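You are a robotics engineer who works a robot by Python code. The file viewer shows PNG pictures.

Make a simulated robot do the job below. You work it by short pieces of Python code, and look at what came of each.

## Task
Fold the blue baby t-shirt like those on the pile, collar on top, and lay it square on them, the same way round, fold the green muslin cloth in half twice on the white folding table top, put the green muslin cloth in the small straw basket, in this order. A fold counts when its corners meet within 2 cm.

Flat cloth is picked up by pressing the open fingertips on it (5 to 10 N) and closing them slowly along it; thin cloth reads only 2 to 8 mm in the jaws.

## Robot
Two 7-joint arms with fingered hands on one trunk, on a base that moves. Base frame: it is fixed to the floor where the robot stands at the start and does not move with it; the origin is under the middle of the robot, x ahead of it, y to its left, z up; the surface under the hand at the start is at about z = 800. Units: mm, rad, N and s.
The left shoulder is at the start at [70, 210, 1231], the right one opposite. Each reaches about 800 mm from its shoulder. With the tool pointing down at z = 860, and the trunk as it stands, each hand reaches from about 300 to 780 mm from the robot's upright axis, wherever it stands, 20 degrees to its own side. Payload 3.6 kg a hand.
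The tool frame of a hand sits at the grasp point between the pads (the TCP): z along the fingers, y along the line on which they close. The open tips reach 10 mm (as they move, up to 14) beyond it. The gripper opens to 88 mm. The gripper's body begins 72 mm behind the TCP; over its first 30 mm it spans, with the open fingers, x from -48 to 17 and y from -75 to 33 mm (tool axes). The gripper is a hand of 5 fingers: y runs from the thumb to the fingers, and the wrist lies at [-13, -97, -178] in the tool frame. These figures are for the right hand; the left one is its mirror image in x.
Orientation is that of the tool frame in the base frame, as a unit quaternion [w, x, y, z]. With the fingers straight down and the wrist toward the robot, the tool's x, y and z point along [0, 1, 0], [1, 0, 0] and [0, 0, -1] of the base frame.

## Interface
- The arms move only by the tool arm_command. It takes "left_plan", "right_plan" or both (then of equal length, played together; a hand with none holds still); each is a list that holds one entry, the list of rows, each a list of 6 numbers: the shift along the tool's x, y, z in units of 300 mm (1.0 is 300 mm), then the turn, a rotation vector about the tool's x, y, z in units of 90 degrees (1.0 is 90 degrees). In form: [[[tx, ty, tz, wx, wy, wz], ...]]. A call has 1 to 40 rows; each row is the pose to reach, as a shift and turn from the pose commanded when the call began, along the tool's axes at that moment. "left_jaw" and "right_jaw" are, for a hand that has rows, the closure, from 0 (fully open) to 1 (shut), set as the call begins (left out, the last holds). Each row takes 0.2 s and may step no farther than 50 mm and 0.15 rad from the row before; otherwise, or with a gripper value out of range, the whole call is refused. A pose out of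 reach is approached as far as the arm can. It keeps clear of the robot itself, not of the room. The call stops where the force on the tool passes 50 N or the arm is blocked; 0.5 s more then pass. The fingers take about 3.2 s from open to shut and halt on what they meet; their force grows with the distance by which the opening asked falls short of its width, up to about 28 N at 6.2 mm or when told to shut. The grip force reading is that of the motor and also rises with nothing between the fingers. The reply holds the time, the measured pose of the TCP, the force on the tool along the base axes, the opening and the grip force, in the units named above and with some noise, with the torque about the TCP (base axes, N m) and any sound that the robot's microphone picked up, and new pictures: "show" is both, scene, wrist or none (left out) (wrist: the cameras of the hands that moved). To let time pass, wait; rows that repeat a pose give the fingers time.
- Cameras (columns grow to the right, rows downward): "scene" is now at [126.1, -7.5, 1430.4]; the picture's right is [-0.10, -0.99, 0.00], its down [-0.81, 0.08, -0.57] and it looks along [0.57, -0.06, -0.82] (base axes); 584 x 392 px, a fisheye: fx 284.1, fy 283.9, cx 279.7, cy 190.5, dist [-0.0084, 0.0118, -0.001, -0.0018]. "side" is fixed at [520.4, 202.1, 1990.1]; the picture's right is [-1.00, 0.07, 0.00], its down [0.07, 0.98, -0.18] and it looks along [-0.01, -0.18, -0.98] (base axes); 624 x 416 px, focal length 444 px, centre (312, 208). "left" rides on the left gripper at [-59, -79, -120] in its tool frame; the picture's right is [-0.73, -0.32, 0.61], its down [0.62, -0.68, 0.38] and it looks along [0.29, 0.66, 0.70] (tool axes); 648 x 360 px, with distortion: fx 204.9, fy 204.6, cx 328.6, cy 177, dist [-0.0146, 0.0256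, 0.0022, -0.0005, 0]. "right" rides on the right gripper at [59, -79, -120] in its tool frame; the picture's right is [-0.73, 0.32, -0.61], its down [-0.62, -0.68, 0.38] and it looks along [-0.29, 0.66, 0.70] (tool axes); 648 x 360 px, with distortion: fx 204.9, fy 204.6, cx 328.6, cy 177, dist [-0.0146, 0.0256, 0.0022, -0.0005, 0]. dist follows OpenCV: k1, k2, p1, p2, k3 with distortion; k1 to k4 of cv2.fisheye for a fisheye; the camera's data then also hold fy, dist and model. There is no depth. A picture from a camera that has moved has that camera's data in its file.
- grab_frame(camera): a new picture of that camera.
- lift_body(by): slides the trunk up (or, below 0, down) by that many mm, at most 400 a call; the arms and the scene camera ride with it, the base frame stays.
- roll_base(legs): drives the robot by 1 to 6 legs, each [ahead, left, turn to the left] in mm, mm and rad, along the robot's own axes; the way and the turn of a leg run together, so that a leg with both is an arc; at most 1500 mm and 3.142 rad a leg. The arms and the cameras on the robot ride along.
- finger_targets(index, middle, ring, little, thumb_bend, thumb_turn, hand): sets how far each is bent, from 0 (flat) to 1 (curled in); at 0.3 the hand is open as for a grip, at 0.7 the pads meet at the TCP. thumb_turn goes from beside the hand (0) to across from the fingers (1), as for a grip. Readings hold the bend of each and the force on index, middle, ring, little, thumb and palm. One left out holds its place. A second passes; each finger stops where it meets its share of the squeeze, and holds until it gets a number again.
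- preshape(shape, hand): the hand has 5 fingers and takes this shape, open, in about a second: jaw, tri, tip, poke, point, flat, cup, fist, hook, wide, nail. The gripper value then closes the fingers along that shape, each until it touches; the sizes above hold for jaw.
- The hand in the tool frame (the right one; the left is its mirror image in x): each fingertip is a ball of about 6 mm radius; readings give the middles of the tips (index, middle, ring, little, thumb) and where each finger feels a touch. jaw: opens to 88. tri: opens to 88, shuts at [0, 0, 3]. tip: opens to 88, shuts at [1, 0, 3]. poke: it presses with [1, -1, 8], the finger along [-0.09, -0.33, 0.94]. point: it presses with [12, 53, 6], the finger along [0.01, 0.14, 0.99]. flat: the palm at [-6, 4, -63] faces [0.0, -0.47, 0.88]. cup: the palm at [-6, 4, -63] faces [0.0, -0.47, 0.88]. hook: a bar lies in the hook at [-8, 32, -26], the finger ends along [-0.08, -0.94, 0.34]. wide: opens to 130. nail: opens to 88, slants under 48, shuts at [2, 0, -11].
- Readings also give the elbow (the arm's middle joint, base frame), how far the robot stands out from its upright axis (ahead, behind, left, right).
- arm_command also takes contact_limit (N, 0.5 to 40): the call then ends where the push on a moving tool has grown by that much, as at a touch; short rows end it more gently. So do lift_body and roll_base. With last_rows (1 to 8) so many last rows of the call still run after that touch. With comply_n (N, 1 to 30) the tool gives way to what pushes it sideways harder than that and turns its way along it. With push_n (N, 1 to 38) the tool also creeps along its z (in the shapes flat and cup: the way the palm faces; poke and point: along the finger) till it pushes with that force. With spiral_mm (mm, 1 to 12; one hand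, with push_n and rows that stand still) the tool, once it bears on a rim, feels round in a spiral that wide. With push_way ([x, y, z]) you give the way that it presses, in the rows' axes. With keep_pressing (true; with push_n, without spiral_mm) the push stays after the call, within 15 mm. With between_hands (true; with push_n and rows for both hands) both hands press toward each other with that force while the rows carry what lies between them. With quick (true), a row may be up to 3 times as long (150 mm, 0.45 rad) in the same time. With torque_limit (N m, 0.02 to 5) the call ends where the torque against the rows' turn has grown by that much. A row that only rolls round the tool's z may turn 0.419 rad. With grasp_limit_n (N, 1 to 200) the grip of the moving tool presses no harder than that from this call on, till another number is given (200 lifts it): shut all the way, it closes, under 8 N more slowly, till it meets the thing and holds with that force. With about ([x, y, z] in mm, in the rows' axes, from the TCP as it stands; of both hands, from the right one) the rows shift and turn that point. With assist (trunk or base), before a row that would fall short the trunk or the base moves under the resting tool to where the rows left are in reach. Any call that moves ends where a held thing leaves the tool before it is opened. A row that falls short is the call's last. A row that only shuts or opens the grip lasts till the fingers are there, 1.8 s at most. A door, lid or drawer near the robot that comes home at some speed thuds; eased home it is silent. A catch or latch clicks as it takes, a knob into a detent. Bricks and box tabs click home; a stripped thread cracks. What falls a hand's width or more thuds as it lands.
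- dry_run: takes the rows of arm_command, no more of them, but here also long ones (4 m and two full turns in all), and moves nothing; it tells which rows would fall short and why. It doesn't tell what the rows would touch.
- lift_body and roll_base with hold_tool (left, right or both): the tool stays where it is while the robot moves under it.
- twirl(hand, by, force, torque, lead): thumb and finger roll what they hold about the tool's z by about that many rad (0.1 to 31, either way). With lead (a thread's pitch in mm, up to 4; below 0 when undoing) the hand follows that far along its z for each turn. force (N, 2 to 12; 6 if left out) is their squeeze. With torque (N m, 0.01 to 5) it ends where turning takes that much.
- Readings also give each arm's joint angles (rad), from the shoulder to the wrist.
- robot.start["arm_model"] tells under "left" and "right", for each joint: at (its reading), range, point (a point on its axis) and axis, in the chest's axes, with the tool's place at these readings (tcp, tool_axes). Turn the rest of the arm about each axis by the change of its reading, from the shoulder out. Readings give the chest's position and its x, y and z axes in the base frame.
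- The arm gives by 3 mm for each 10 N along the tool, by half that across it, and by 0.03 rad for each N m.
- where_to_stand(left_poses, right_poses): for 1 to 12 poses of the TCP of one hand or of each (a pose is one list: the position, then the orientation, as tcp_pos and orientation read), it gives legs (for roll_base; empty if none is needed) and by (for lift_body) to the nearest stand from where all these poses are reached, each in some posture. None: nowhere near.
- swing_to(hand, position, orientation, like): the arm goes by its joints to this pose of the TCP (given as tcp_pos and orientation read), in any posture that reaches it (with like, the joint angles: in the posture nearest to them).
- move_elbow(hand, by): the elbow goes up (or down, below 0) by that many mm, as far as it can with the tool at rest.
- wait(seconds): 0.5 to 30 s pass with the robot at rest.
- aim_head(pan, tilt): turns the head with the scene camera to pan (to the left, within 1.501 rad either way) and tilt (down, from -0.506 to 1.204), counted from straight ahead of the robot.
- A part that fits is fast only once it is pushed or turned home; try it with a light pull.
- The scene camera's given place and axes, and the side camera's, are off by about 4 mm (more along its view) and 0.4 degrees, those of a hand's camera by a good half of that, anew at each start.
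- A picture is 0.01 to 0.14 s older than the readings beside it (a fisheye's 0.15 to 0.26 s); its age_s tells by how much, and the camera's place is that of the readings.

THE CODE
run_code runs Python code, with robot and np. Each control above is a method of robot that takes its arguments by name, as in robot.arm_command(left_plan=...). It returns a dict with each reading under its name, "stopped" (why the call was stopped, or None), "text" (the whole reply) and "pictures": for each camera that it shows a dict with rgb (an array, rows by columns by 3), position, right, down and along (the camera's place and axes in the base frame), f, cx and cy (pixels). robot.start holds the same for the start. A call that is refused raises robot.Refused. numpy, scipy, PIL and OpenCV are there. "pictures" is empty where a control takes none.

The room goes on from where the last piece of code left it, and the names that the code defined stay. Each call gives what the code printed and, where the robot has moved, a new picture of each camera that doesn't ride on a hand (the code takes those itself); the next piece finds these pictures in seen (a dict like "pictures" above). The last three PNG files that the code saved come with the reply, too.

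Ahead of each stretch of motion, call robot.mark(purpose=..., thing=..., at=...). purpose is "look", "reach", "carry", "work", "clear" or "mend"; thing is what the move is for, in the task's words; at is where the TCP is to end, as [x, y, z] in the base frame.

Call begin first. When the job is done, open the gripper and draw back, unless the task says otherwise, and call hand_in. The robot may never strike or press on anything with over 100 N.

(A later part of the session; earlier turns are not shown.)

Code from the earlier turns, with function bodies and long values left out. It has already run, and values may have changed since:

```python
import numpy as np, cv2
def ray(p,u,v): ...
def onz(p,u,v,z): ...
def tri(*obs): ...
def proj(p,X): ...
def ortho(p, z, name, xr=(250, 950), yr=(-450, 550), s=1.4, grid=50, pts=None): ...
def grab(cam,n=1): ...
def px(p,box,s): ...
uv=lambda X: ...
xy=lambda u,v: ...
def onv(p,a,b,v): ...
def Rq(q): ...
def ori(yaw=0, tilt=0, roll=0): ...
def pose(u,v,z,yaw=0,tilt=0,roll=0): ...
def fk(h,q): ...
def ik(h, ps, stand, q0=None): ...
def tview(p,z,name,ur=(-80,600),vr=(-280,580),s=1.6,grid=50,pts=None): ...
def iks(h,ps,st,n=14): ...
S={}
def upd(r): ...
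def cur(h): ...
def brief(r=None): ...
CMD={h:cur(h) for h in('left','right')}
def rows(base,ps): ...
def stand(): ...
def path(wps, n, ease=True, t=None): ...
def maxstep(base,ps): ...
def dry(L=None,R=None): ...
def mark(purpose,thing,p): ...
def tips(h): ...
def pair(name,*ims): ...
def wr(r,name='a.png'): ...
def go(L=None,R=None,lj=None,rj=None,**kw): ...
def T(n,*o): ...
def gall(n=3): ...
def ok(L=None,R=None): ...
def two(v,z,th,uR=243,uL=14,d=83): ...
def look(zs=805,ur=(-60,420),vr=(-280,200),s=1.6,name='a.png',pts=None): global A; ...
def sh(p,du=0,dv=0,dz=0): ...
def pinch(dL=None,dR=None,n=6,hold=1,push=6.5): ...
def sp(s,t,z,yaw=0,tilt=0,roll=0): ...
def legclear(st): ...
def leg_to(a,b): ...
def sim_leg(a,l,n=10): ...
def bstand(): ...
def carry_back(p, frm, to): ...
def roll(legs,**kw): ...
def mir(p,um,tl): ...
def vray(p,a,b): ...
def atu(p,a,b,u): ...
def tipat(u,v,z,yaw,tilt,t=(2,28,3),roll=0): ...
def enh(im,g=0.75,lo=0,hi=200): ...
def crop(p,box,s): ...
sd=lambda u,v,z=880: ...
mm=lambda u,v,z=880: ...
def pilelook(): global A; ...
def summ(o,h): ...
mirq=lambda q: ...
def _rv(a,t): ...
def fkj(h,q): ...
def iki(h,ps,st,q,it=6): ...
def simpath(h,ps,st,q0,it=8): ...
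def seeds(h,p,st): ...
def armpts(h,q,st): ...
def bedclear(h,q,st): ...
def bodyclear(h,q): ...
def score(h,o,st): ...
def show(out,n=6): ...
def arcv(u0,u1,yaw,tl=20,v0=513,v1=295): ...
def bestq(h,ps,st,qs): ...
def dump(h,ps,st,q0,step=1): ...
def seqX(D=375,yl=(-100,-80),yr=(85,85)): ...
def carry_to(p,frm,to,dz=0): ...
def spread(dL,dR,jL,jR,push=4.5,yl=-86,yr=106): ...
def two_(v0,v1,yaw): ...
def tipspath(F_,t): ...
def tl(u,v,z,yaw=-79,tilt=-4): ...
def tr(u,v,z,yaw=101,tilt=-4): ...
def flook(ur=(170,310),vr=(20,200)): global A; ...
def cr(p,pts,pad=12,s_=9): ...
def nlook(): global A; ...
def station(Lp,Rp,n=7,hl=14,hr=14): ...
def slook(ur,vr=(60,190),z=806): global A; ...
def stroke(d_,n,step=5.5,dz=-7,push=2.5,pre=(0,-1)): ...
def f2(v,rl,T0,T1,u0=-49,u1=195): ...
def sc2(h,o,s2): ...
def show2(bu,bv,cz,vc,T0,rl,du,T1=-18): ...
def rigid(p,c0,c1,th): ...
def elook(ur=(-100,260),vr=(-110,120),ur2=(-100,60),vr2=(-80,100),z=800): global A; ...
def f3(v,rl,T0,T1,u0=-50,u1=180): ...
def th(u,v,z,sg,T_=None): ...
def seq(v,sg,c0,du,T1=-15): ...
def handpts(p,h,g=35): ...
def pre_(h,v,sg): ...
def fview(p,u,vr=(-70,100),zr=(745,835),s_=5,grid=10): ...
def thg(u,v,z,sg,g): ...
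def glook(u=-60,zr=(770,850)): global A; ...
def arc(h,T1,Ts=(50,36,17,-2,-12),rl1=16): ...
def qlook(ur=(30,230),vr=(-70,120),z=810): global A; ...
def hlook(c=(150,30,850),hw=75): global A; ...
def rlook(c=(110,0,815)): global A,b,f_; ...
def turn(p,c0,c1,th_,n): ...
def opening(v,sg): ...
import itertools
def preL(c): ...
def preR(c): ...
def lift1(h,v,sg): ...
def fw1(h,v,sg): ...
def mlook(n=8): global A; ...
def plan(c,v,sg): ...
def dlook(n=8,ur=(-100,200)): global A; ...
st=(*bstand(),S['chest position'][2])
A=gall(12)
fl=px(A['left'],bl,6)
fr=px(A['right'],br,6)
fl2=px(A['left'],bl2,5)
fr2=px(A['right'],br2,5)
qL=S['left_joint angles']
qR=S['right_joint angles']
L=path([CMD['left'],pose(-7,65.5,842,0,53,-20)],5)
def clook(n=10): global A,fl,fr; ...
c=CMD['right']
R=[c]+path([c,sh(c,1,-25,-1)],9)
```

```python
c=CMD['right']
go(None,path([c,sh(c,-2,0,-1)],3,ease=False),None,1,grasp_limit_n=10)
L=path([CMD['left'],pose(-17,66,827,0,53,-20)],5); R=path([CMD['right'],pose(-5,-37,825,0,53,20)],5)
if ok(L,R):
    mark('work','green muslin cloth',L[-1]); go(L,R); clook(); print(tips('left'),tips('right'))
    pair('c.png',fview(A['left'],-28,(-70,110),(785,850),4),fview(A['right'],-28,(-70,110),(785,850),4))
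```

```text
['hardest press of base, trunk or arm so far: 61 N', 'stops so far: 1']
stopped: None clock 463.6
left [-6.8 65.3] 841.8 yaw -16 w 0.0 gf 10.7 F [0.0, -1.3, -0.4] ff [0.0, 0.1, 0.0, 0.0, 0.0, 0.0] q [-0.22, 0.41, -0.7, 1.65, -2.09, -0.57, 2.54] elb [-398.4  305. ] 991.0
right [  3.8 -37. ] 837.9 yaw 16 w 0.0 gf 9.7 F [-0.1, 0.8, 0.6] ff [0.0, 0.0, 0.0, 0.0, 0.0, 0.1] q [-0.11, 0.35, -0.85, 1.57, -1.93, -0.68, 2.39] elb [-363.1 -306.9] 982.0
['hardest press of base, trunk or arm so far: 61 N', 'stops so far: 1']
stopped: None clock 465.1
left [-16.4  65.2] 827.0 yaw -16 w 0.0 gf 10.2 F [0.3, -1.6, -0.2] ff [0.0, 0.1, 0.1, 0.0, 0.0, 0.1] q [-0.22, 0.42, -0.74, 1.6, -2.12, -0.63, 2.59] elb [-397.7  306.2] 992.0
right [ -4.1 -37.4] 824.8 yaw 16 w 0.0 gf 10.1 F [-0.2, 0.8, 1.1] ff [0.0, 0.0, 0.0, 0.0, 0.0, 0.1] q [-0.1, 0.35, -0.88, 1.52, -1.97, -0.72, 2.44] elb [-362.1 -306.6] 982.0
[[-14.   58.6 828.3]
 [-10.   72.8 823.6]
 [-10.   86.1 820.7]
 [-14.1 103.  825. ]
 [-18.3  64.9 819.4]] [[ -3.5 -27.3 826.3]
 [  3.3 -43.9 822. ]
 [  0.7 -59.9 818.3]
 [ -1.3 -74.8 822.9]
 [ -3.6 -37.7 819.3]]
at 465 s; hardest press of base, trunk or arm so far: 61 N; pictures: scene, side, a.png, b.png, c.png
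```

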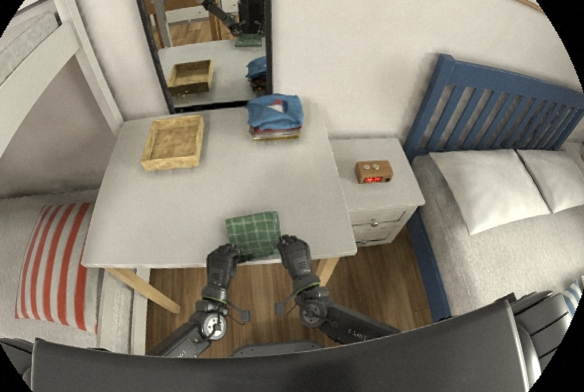

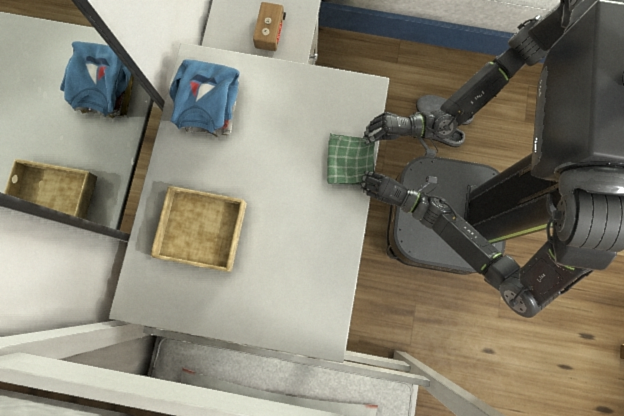

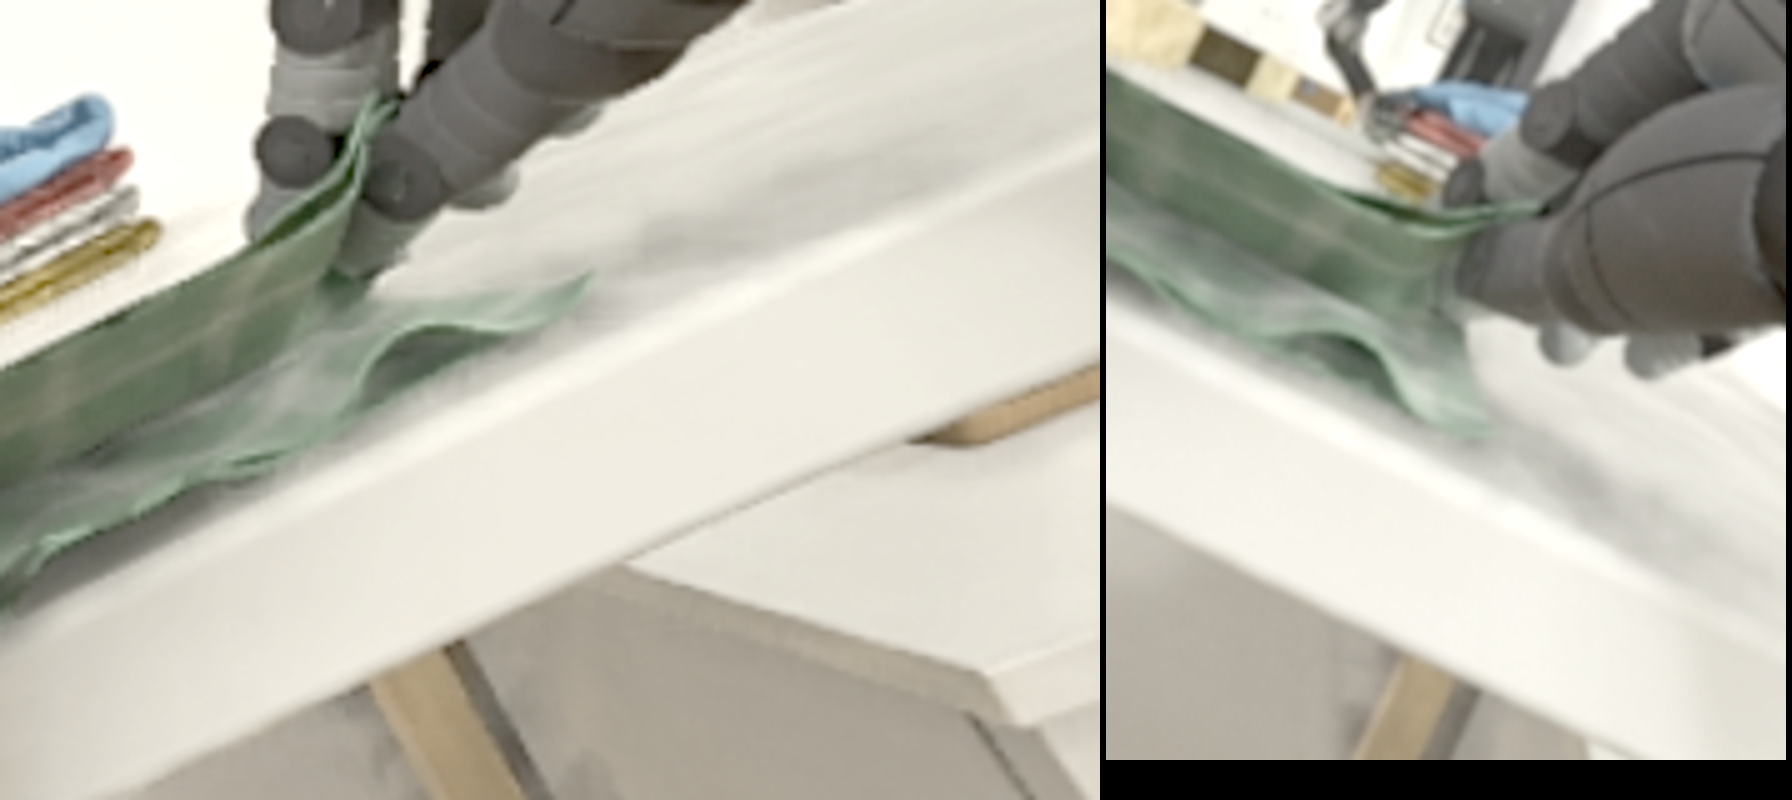

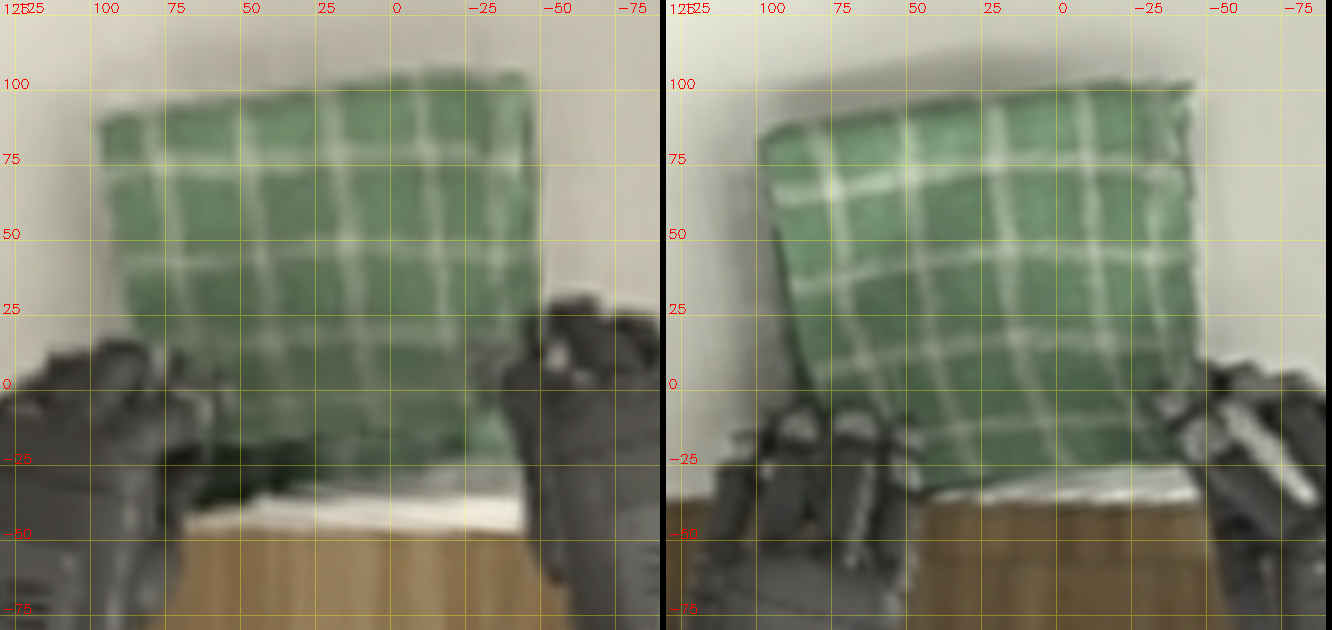

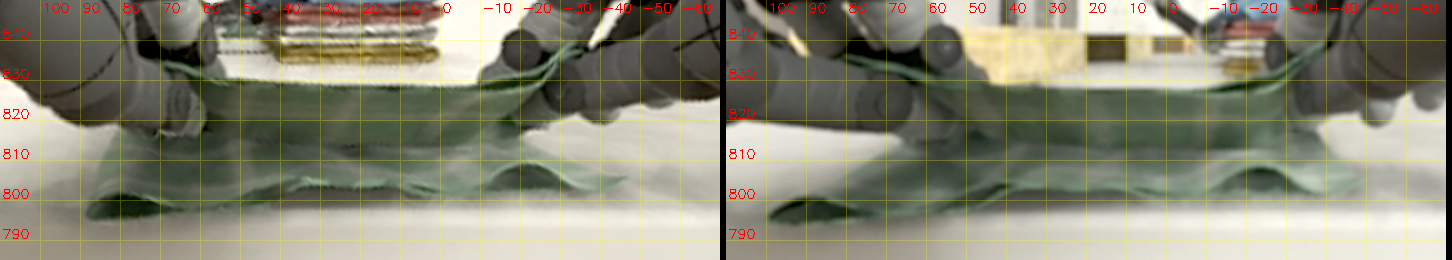

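```python
T('top corner',fl(398,95),fr(1540-1106,203)); T('bottom corner',fl(592,272),fr(1490-1106,432))
bl2=(280,170,390,290); br2=(130,110,270,230)
pair('b.png',enh(crop(A['left'],bl2,7),0.5,5,200),enh(crop(A['right'],br2,7),0.5,5,200))
fl2=px(A['left'],bl2,7); fr2=px(A['right'],br2,7)
```

```text
top corner [-21.6 -40.2] 838.8 [1.0, 1.0]
bottom corner [-24.7 -49. ] 804.3 [0.6, 0.6]
at 465 s; hardest press of base, trunk or arm so far: 61 N; pictures: b.png
```

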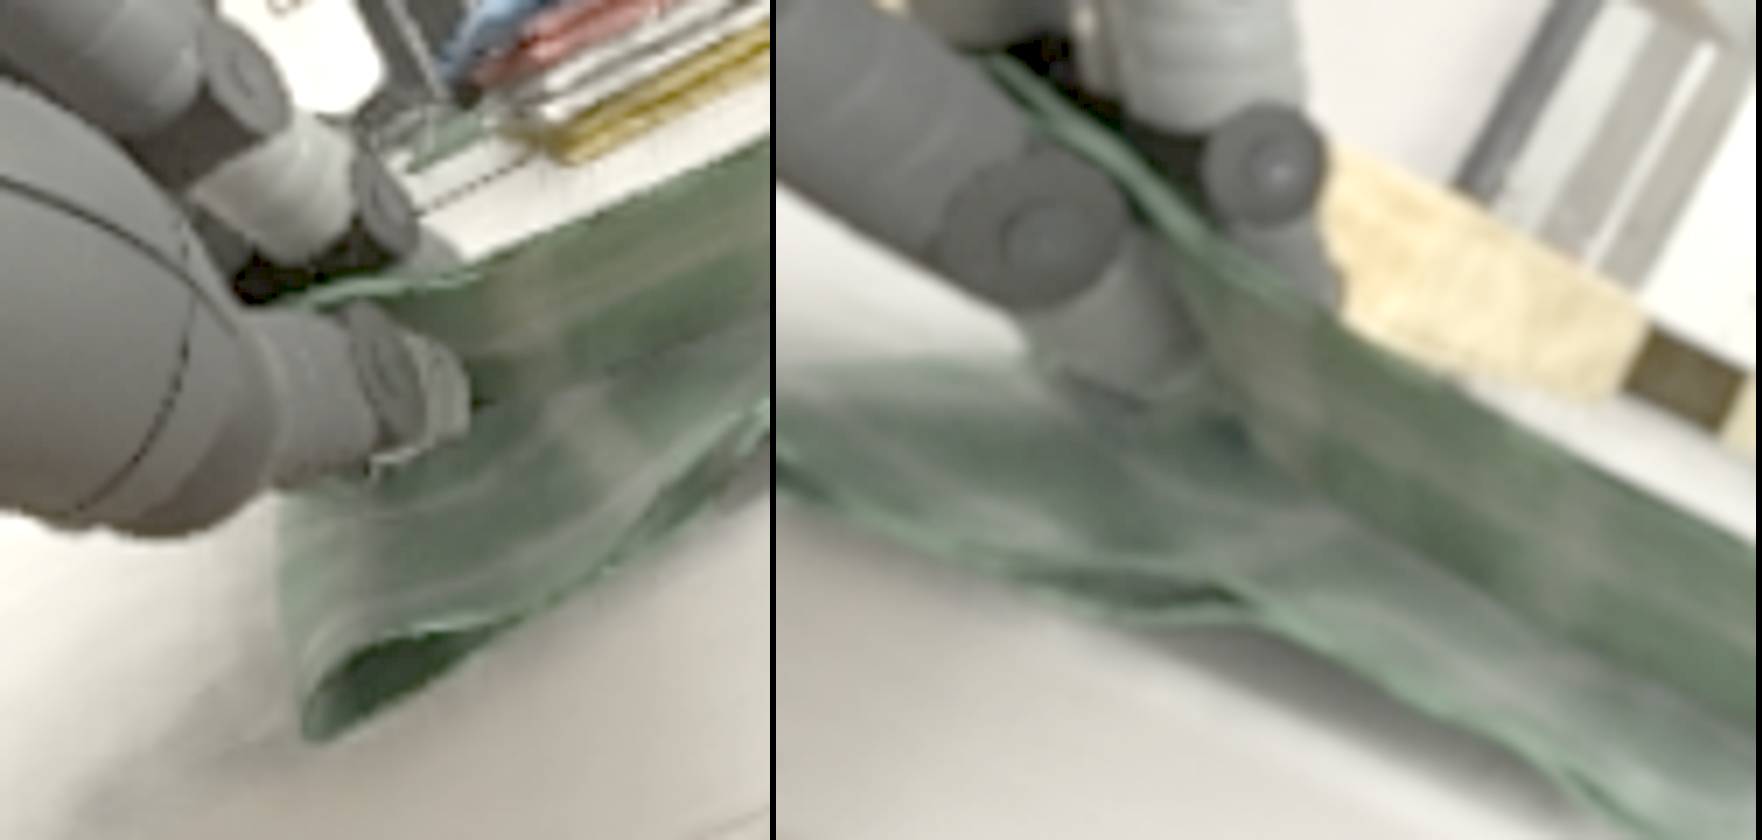

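```python
T('top loop',fl2(275,300),fr2(975-776,62))
bl3=(300,240,400,300); br3=(80,130,200,220)
pair('b.png',enh(crop(A['left'],bl3,7),0.5,5,200),enh(crop(A['right'],br3,7),0.5,5,200))
for h,u_ in(('left',-48),('right',-48)): pass
pair('c.png',enh(tview(A['left'],803,None,(-70,10),(-70,110),4,grid=10),0.6,10,220),enh(tview(A['right'],803,None,(-70,10),(-70,110),4,grid=10),0.6,10,220))
```

```text
top loop [-42.7  69.9] 836.2 [0.4, 0.4]
at 465 s; hardest press of base, trunk or arm so far: 61 N; pictures: b.png, c.png
```

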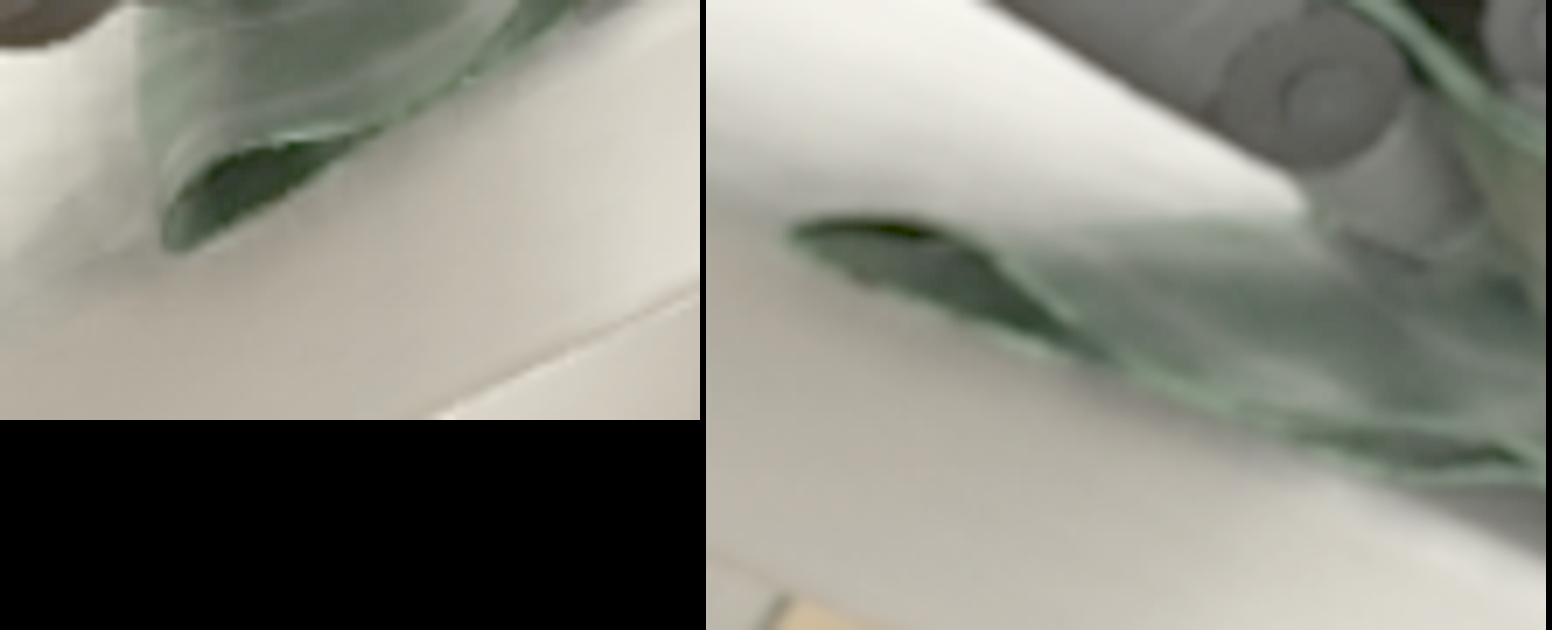

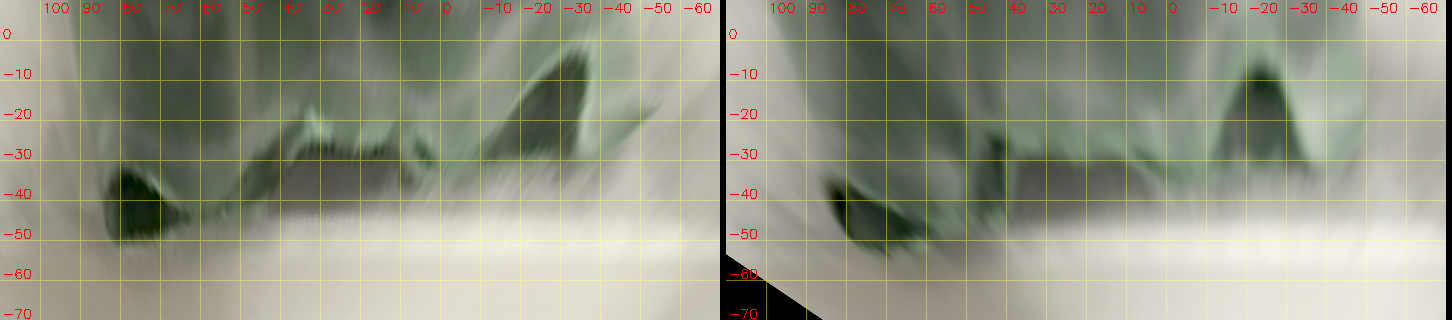

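```python
T0=53;RL=20
qL=S['left_joint angles'];qR=S['right_joint angles']
L=path([CMD['left'],thg(-21,72,821,1,19),thg(-32,95,819,1,19.5),thg(-68,100,816,1,19.5)],16,ease=False,t=[0,5,11,16])
R=path([CMD['right'],thg(-6,-44,820,-1,19),thg(-17,-66,818,-1,19.5),thg(-66,-70,815,-1,19.5)],16,ease=False,t=[0,5,11,16])
for h,ps,q in(('left',L,qL),('right',R,qR)):
    o=simpath(h,ps,st,q); print(h,summ(o,h),score(h,o,st),o[-1][0].round(2))
if ok(L,R):
    mark('clear','green muslin cloth',L[-1]); go(L,R,0.7,0.7)
    A=gall(10)
    bl=(310,140,500,270); br=(148,140,338,270)
    pair('a.png',enh(crop(A['left'],bl,5),0.6,5,200),enh(crop(A['right'],br,5),0.6,5,200))
    fl=px(A['left'],bl,5); fr=px(A['right'],br,5)
    pair('b.png',enh(tview(A['scene'],806,None,(-80,130),(-90,130),3.4,grid=25),0.9,0,230),enh(tview(A['side'],806,None,(-80,130),(-90,130),3.4,grid=25),0.9,0,230))
    pair('c.png',fview(A['left'],-30,(-70,110),(785,850),4),fview(A['right'],-30,(-70,110),(785,850),4))
```

```text
left err 0 marg 0.37(j7) elb v 307..341 z 992..1013 u -425..-397 (0.35, np.float64(159.69154966358985), np.float64(128.32635735642305)) [-0.33  0.54 -0.72  1.69 -2.13 -0.7   2.63]
right err 0 marg 0.55(j7) elb v -343..-305 z 982..999 u -401..-364 (0.35, np.float64(643.2021093417657), np.float64(115.4271927312517)) [-0.23  0.48 -0.88  1.66 -1.98 -0.77  2.45]
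['hardest press of base, trunk or arm so far: 61 N', 'stops so far: 1']
stopped: None clock 469.3
left [-58.2 100.6] 832.7 yaw -16 w 26.2 gf 0.0 F [0.8, -0.9, -0.3] ff [0.0, 0.0, 0.0, 0.0, 0.0, 0.1] q [-0.32, 0.56, -0.74, 1.7, -2.11, -0.71, 2.62] elb [-422.5  343.3] 1014.0
right [-55.2 -71.2] 831.7 yaw 16 w 27.0 gf 0.1 F [0.5, 0.7, 0.1] ff [0.0, 0.0, 0.1, 0.0, 0.1, 0.0] q [-0.24, 0.48, -0.87, 1.66, -2.0, -0.78, 2.46] elb [-399.2 -343.8] 999.0
at 469 s; hardest press of base, trunk or arm so far: 61 N; pictures: scene, side, a.png, b.png, c.png
```

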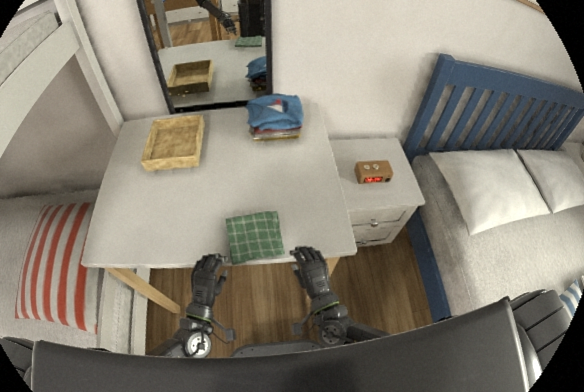

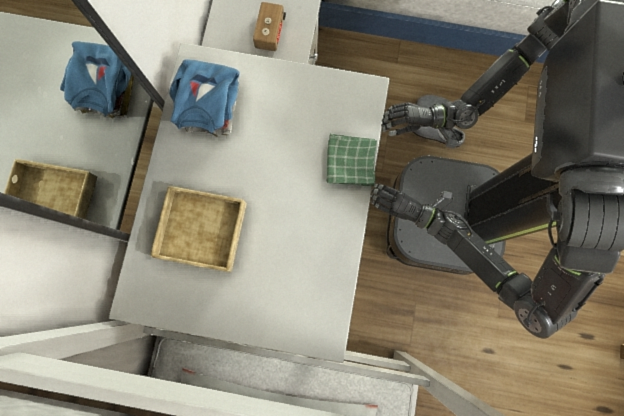

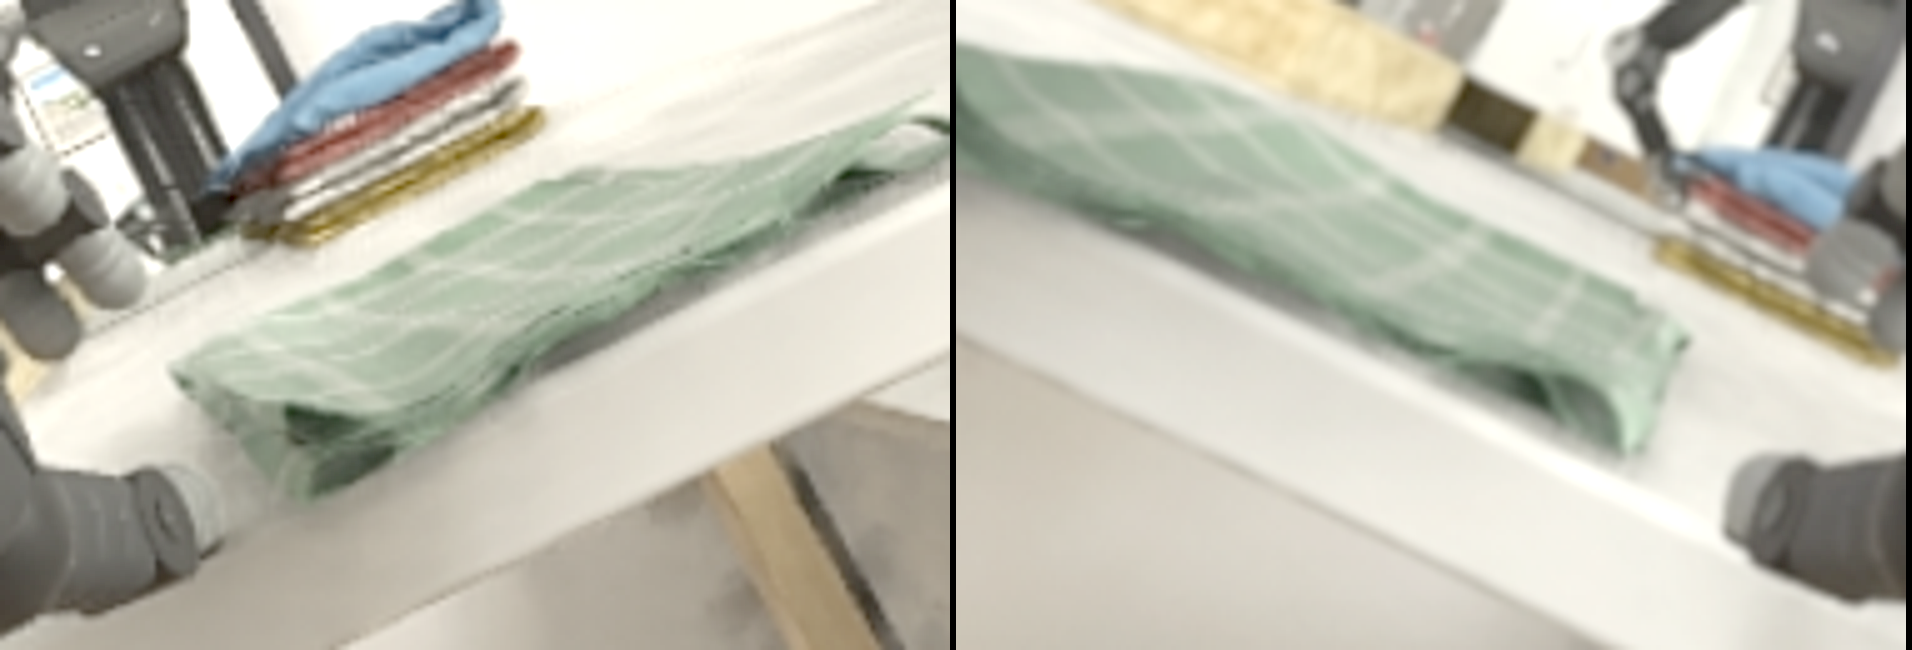

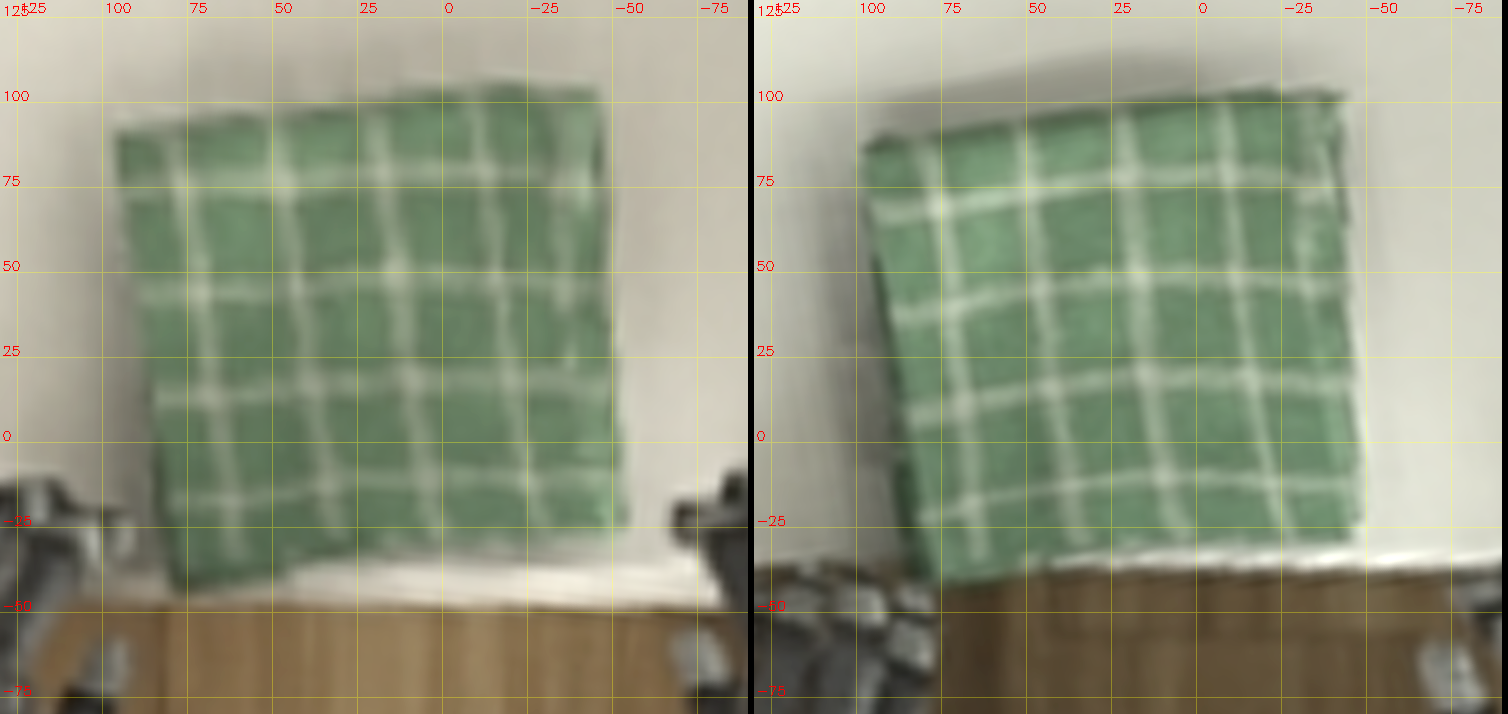

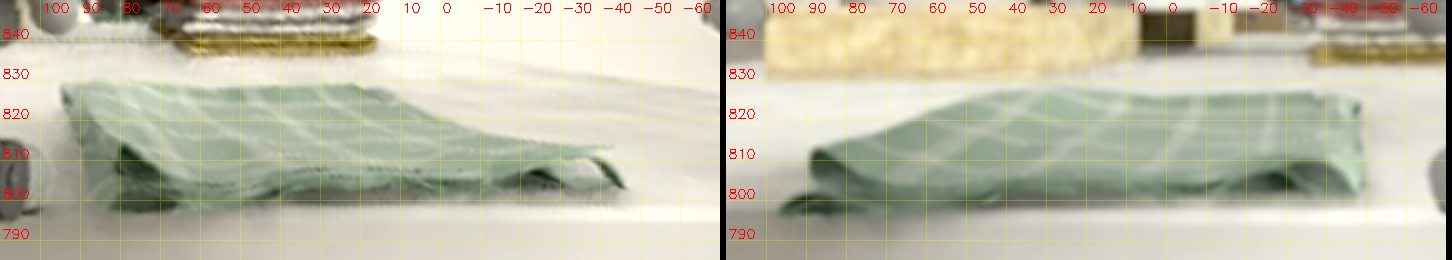

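```python
bl=(440,130,530,200); br=(240,190,310,250)
pair('a.png',enh(crop(A['left'],bl,10),0.7,30,200),enh(crop(A['right'],br,12),0.7,30,200))
fl=px(A['left'],bl,10); fr=px(A['right'],br,12)
st=(*bstand(),S['chest position'][2]); qL=S['left_joint angles'];qR=S['right_joint angles']
HS=44
def lift2(c,v,sg): return path([c,pose(-35,v,860,0,50,-sg*21),pose(20,v,930,0,36,-sg*19),pose(70,v,985,0,25,-sg*17)],14)
def lay(c,v,sg,rl=16): return path([c,pose(440,v,985,0,18,-sg*rl),pose(470,v,945,0,15,-sg*rl),pose(462,v,915,0,17,-sg*rl),pose(410,v,870,0,22,-sg*rl),pose(362,v,832,0,24,-sg*rl),pose(335,v,880,0,24,-sg*rl)],20)
q1={}
for h,v,sg,q in(('left',60,1,qL),('right',-28,-1,qR)):
    o=simpath(h,path([CMD[h],pose(-52,v,810,0,58,-sg*22)],6),st,q); ps=lift2(pose(-52,v,810,0,58,-sg*22),v,sg); o=simpath(h,ps,st,o[-1][0]); q1[h]=(o[-1][0],ps[-1]); print(h,score(h,o,st),o[-1][0].round(2))
res=[]
for bu,bv,hd in itertools.product([-230,-200,-170,-140,-110],[130,160,190,220],[-8,0,8,16]):
    s2=(bu,bv,hd,st[3]); sc=[];inf=[]
    for h,sg in(('left',1),('right',-1)):
        c=carry_to(q1[h][1],st,s2); o=simpath(h,lay(c,287+sg*HS,sg),s2,q1[h][0]); sc.append(sc2(h,o,s2)); s_=score(h,o,s2); inf+=[round(s_[1]),round(s_[2])]
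    res.append((round(min(sc),2),bu,bv,hd,np.round(sc,2).tolist(),inf,legclear(np.array([bu,bv,hd],float))))
res.sort(key=lambda r:-r[0])
for r in res[:16]: print(r)
print(S['stands out'])
```

```text
left (np.float64(0.3220175059558601), np.float64(157.26238572467327), np.float64(84.98172970976157)) [ 0.25  0.54 -0.73  2.16 -0.1  -1.03  1.05]
right (np.float64(0.3325201400622708), np.float64(620.3903109162145), np.float64(85.39347355230001)) [ 0.2   0.29 -0.7   2.1  -0.22 -1.08  0.91]
(np.float64(0.3), -200, 130, 16, [0.31, 0.3], [46, 112, 347, 68], [129, 122])
(np.float64(0.27), -200, 160, 16, [0.27, 0.3], [40, 101, 347, 77], [158, 96])
(np.float64(0.25), -170, 160, 16, [0.27, 0.25], [41, 107, 347, 81], [150, 81])
(np.float64(0.24), -200, 160, 8, [0.24, 0.27], [36, 120, 346, 61], [142, 97])
(np.float64(0.24), -170, 130, 16, [0.28, 0.24], [42, 118, 347, 70], [121, 108])
(np.float64(0.24), -170, 160, 8, [0.24, 0.29], [37, 128, 347, 64], [135, 85])
(np.float64(0.23), -230, 160, 8, [0.23, 0.23], [35, 115, 346, 60], [152, 113])
(np.float64(0.23), -140, 160, 8, [0.23, 0.24], [34, 132, 346, 68], [131, 75])
(np.float64(0.22), -170, 130, 8, [0.23, 0.22], [34, 133, 346, 56], [106, 113])
(np.float64(0.22), -140, 130, 8, [0.22, 0.23], [34, 132, 346, 59], [101, 105])
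(np.float64(0.2), -230, 190, 8, [0.2, 0.31], [31, 104, 347, 67], [180, 89])
(np.float64(0.2), -200, 190, 16, [0.2, 0.31], [30, 90, 334, 88], [187, 72])
(np.float64(0.2), -170, 190, 16, [0.2, 0.25], [30, 96, 334, 92], [178, 55])
(np.float64(0.2), -140, 160, 16, [0.28, 0.2], [42, 114, 347, 85], [141, 69])
(np.float64(0.19), -200, 130, 8, [0.25, 0.19], [37, 132, 347, 55], [113, 124])
(np.float64(0.19), -200, 190, 8, [0.19, 0.33], [28, 109, 347, 69], [171, 71])
[400.0, 270.0, 430.0, 410.0]
at 469 s; hardest press of base, trunk or arm so far: 61 N; pictures: a.png
```

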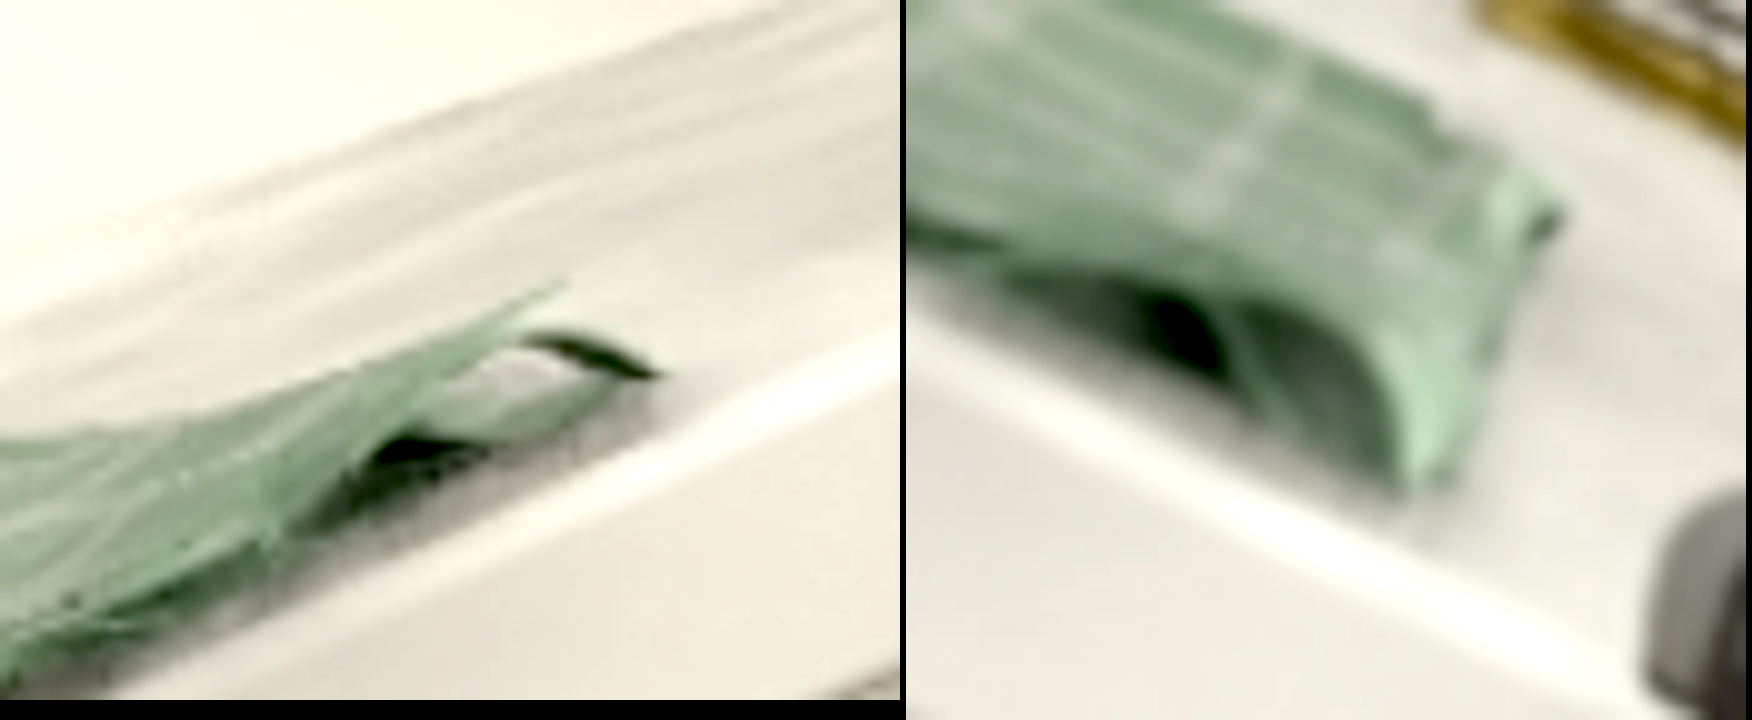

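```python
T0=58;RL=22
L=path([CMD['left'],thg(-72,88,792,1,37),thg(-64,62,770,1,37),thg(-51,55,764,1,37),thg(-50,55,756,1,37)],13)
R=path([CMD['right'],thg(-71,-56,792,-1,37),thg(-60,-28,769,-1,37),thg(-38,-20,763,-1,37),thg(-37,-20,756,-1,37)],13)
for h,ps,q in(('left',L,qL),('right',R,qR)):
    o=simpath(h,ps,st,q); print(h,summ(o,h),score(h,o,st),o[-1][0].round(2))
    sx=1 if h=='right' else -1
    print([np.round([*uv(p[0]+p[1].apply([-9*sx,37,3])),(p[0]+p[1].apply([-9*sx,37,3]))[2]]).tolist() for p in ps])
print(ok(L,R))
```

```text
left err 0 marg 0.20(j7) elb v 292..343 z 984..1013 u -420..-372 (np.float64(0.2037026801060664), np.float64(157.79622453244218), np.float64(120.3634762722894)) [-0.11  0.38 -0.89  1.31 -2.27 -0.89  2.8 ]
[[-31.0, 107.0, 858.0], [-30.0, 105.0, 858.0], [-30.0, 102.0, 856.0], [-30.0, 99.0, 854.0], [-29.0, 94.0, 851.0], [-27.0, 89.0, 846.0], [-25.0, 82.0, 840.0], [-23.0, 75.0, 834.0], [-21.0, 69.0, 830.0], [-14.0, 65.0, 828.0], [-8.0, 63.0, 825.0], [-7.0, 63.0, 821.0], [-7.0, 63.0, 816.0]]
right err 0 marg 0.32(j7) elb v -341..-279 z 975..997 u -400..-345 (np.float64(0.32411075746456364), np.float64(629.2025033914028), np.float64(101.36627170092865)) [-0.02  0.27 -1.    1.22 -2.16 -0.92  2.68]
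[[-29.0, -76.0, 857.0], [-29.0, -74.0, 857.0], [-29.0, -70.0, 855.0], [-28.0, -66.0, 853.0], [-27.0, -60.0, 850.0], [-25.0, -52.0, 843.0], [-23.0, -43.0, 836.0], [-19.0, -37.0, 831.0], [-12.0, -34.0, 828.0], [-3.0, -30.0, 826.0], [4.0, -28.0, 825.0], [5.0, -28.0, 822.0], [6.0, -28.0, 816.0]]
True
at 469 s; hardest press of base, trunk or arm so far: 61 N; pictures: scene, side
```

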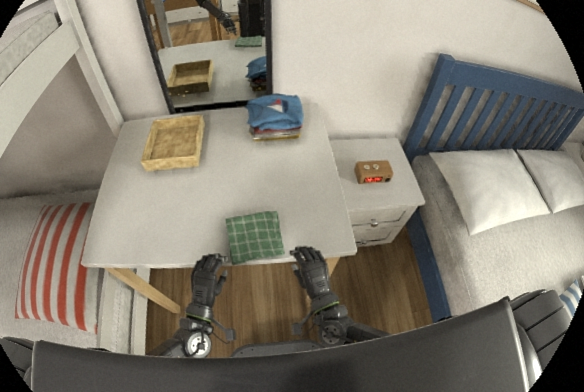

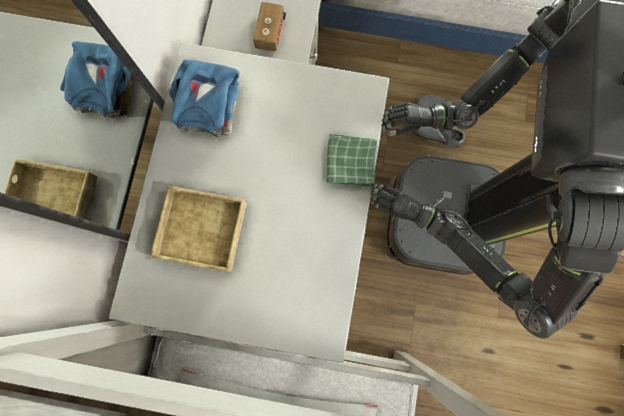

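```python
mark('reach','green muslin cloth',L[-1]); go(L,R,0.3,0.3)
pw=CMD['right'][1].inv().apply([0,0,-1]); pw[0]=0; pw=(pw/np.linalg.norm(pw)).round(3).tolist(); print(pw)
L=path([CMD['left'],sh(CMD['left'],0,0,-4)],2,ease=False); R=path([CMD['right'],sh(CMD['right'],0,0,-5)],2,ease=False)
L+=[L[-1]]*2; R+=[R[-1]]*2
L+=path([L[-1],sh(L[-1],-8,0,0)],3,ease=False); R+=path([R[-1],sh(R[-1],-13,0,0)],3,ease=False)
mark('work','green muslin cloth',sh(L[-1],-15,0,0)); go(L,R,None,None,push_n=3.5,push_way=pw); print(tips('left'),tips('right'))
def slidelook():
    global A
    A=gall(8)
    pair('a.png',enh(crop(A['left'],(300,120,490,260),5),0.55,5,200),enh(crop(A['right'],(158,120,348,260),5),0.55,5,200))
    pair('b.png',enh(tview(A['scene'],806,None,(-100,120),(-90,130),3.2,grid=25),0.9,0,230),enh(tview(A['side'],806,None,(-100,120),(-90,130),3.2,grid=25),0.9,0,230))
slidelook()
```

```text
['hardest press of base, trunk or arm so far: 61 N', 'stops so far: 1']
stopped: None clock 472.5
left [-31.4  55.9] 787.9 yaw -19 w 61.3 gf 0.0 F [0.6, -1.2, -0.6] ff [0.2, 0.0, 0.1, 0.1, 0.0, 0.0] q [-0.12, 0.38, -0.88, 1.31, -2.29, -0.89, 2.8] elb [-373.2  290.7] 985.0
right [-18.3 -21.4] 788.4 yaw 19 w 61.6 gf 0.1 F [0.2, 0.5, 1.4] ff [0.1, 0.0, 0.0, 0.0, 0.1, 0.0] q [-0.02, 0.28, -1.01, 1.22, -2.15, -0.94, 2.68] elb [-340.6 -281.6] 977.0
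[0.0, -0.865, 0.501]
left off the last row by 7.0
['hardest press of base, trunk or arm so far: 61 N', 'stops so far: 1']
stopped: None clock 474.6
left [-39.   54.5] 777.5 yaw -19 w 62.5 gf 0.1 F [1.7, -1.8, 3.7] ff [0.0, 0.1, 0.1, 0.0, 0.0, 0.0] q [-0.11, 0.36, -0.91, 1.25, -2.3, -0.93, 2.83] elb [-372.   285.9] 983.0
right [-31.2 -21.1] 784.4 yaw 19 w 61.6 gf 0.1 F [0.5, 0.8, 0.8] ff [0.0, 0.1, 0.0, 0.1, 0.1, 0.0] q [-0.04, 0.28, -1.02, 1.22, -2.16, -0.96, 2.67] elb [-346.7 -282.1] 977.0
[[-18.7  48.4 806.4]
 [-14.2  61.  806.5]
 [-10.   75.6 806.4]
 [-16.7  90.7 807.2]
 [-57.4  53.4 744.8]] [[-10.5 -14.9 815.3]
 [ -6.3 -27.5 811.7]
 [ -4.4 -42.1 811.4]
 [ -8.2 -58.9 814.9]
 [-49.  -20.5 750.6]]
at 475 s; hardest press of base, trunk or arm so far: 61 N; pictures: scene, side, a.png, b.png
```

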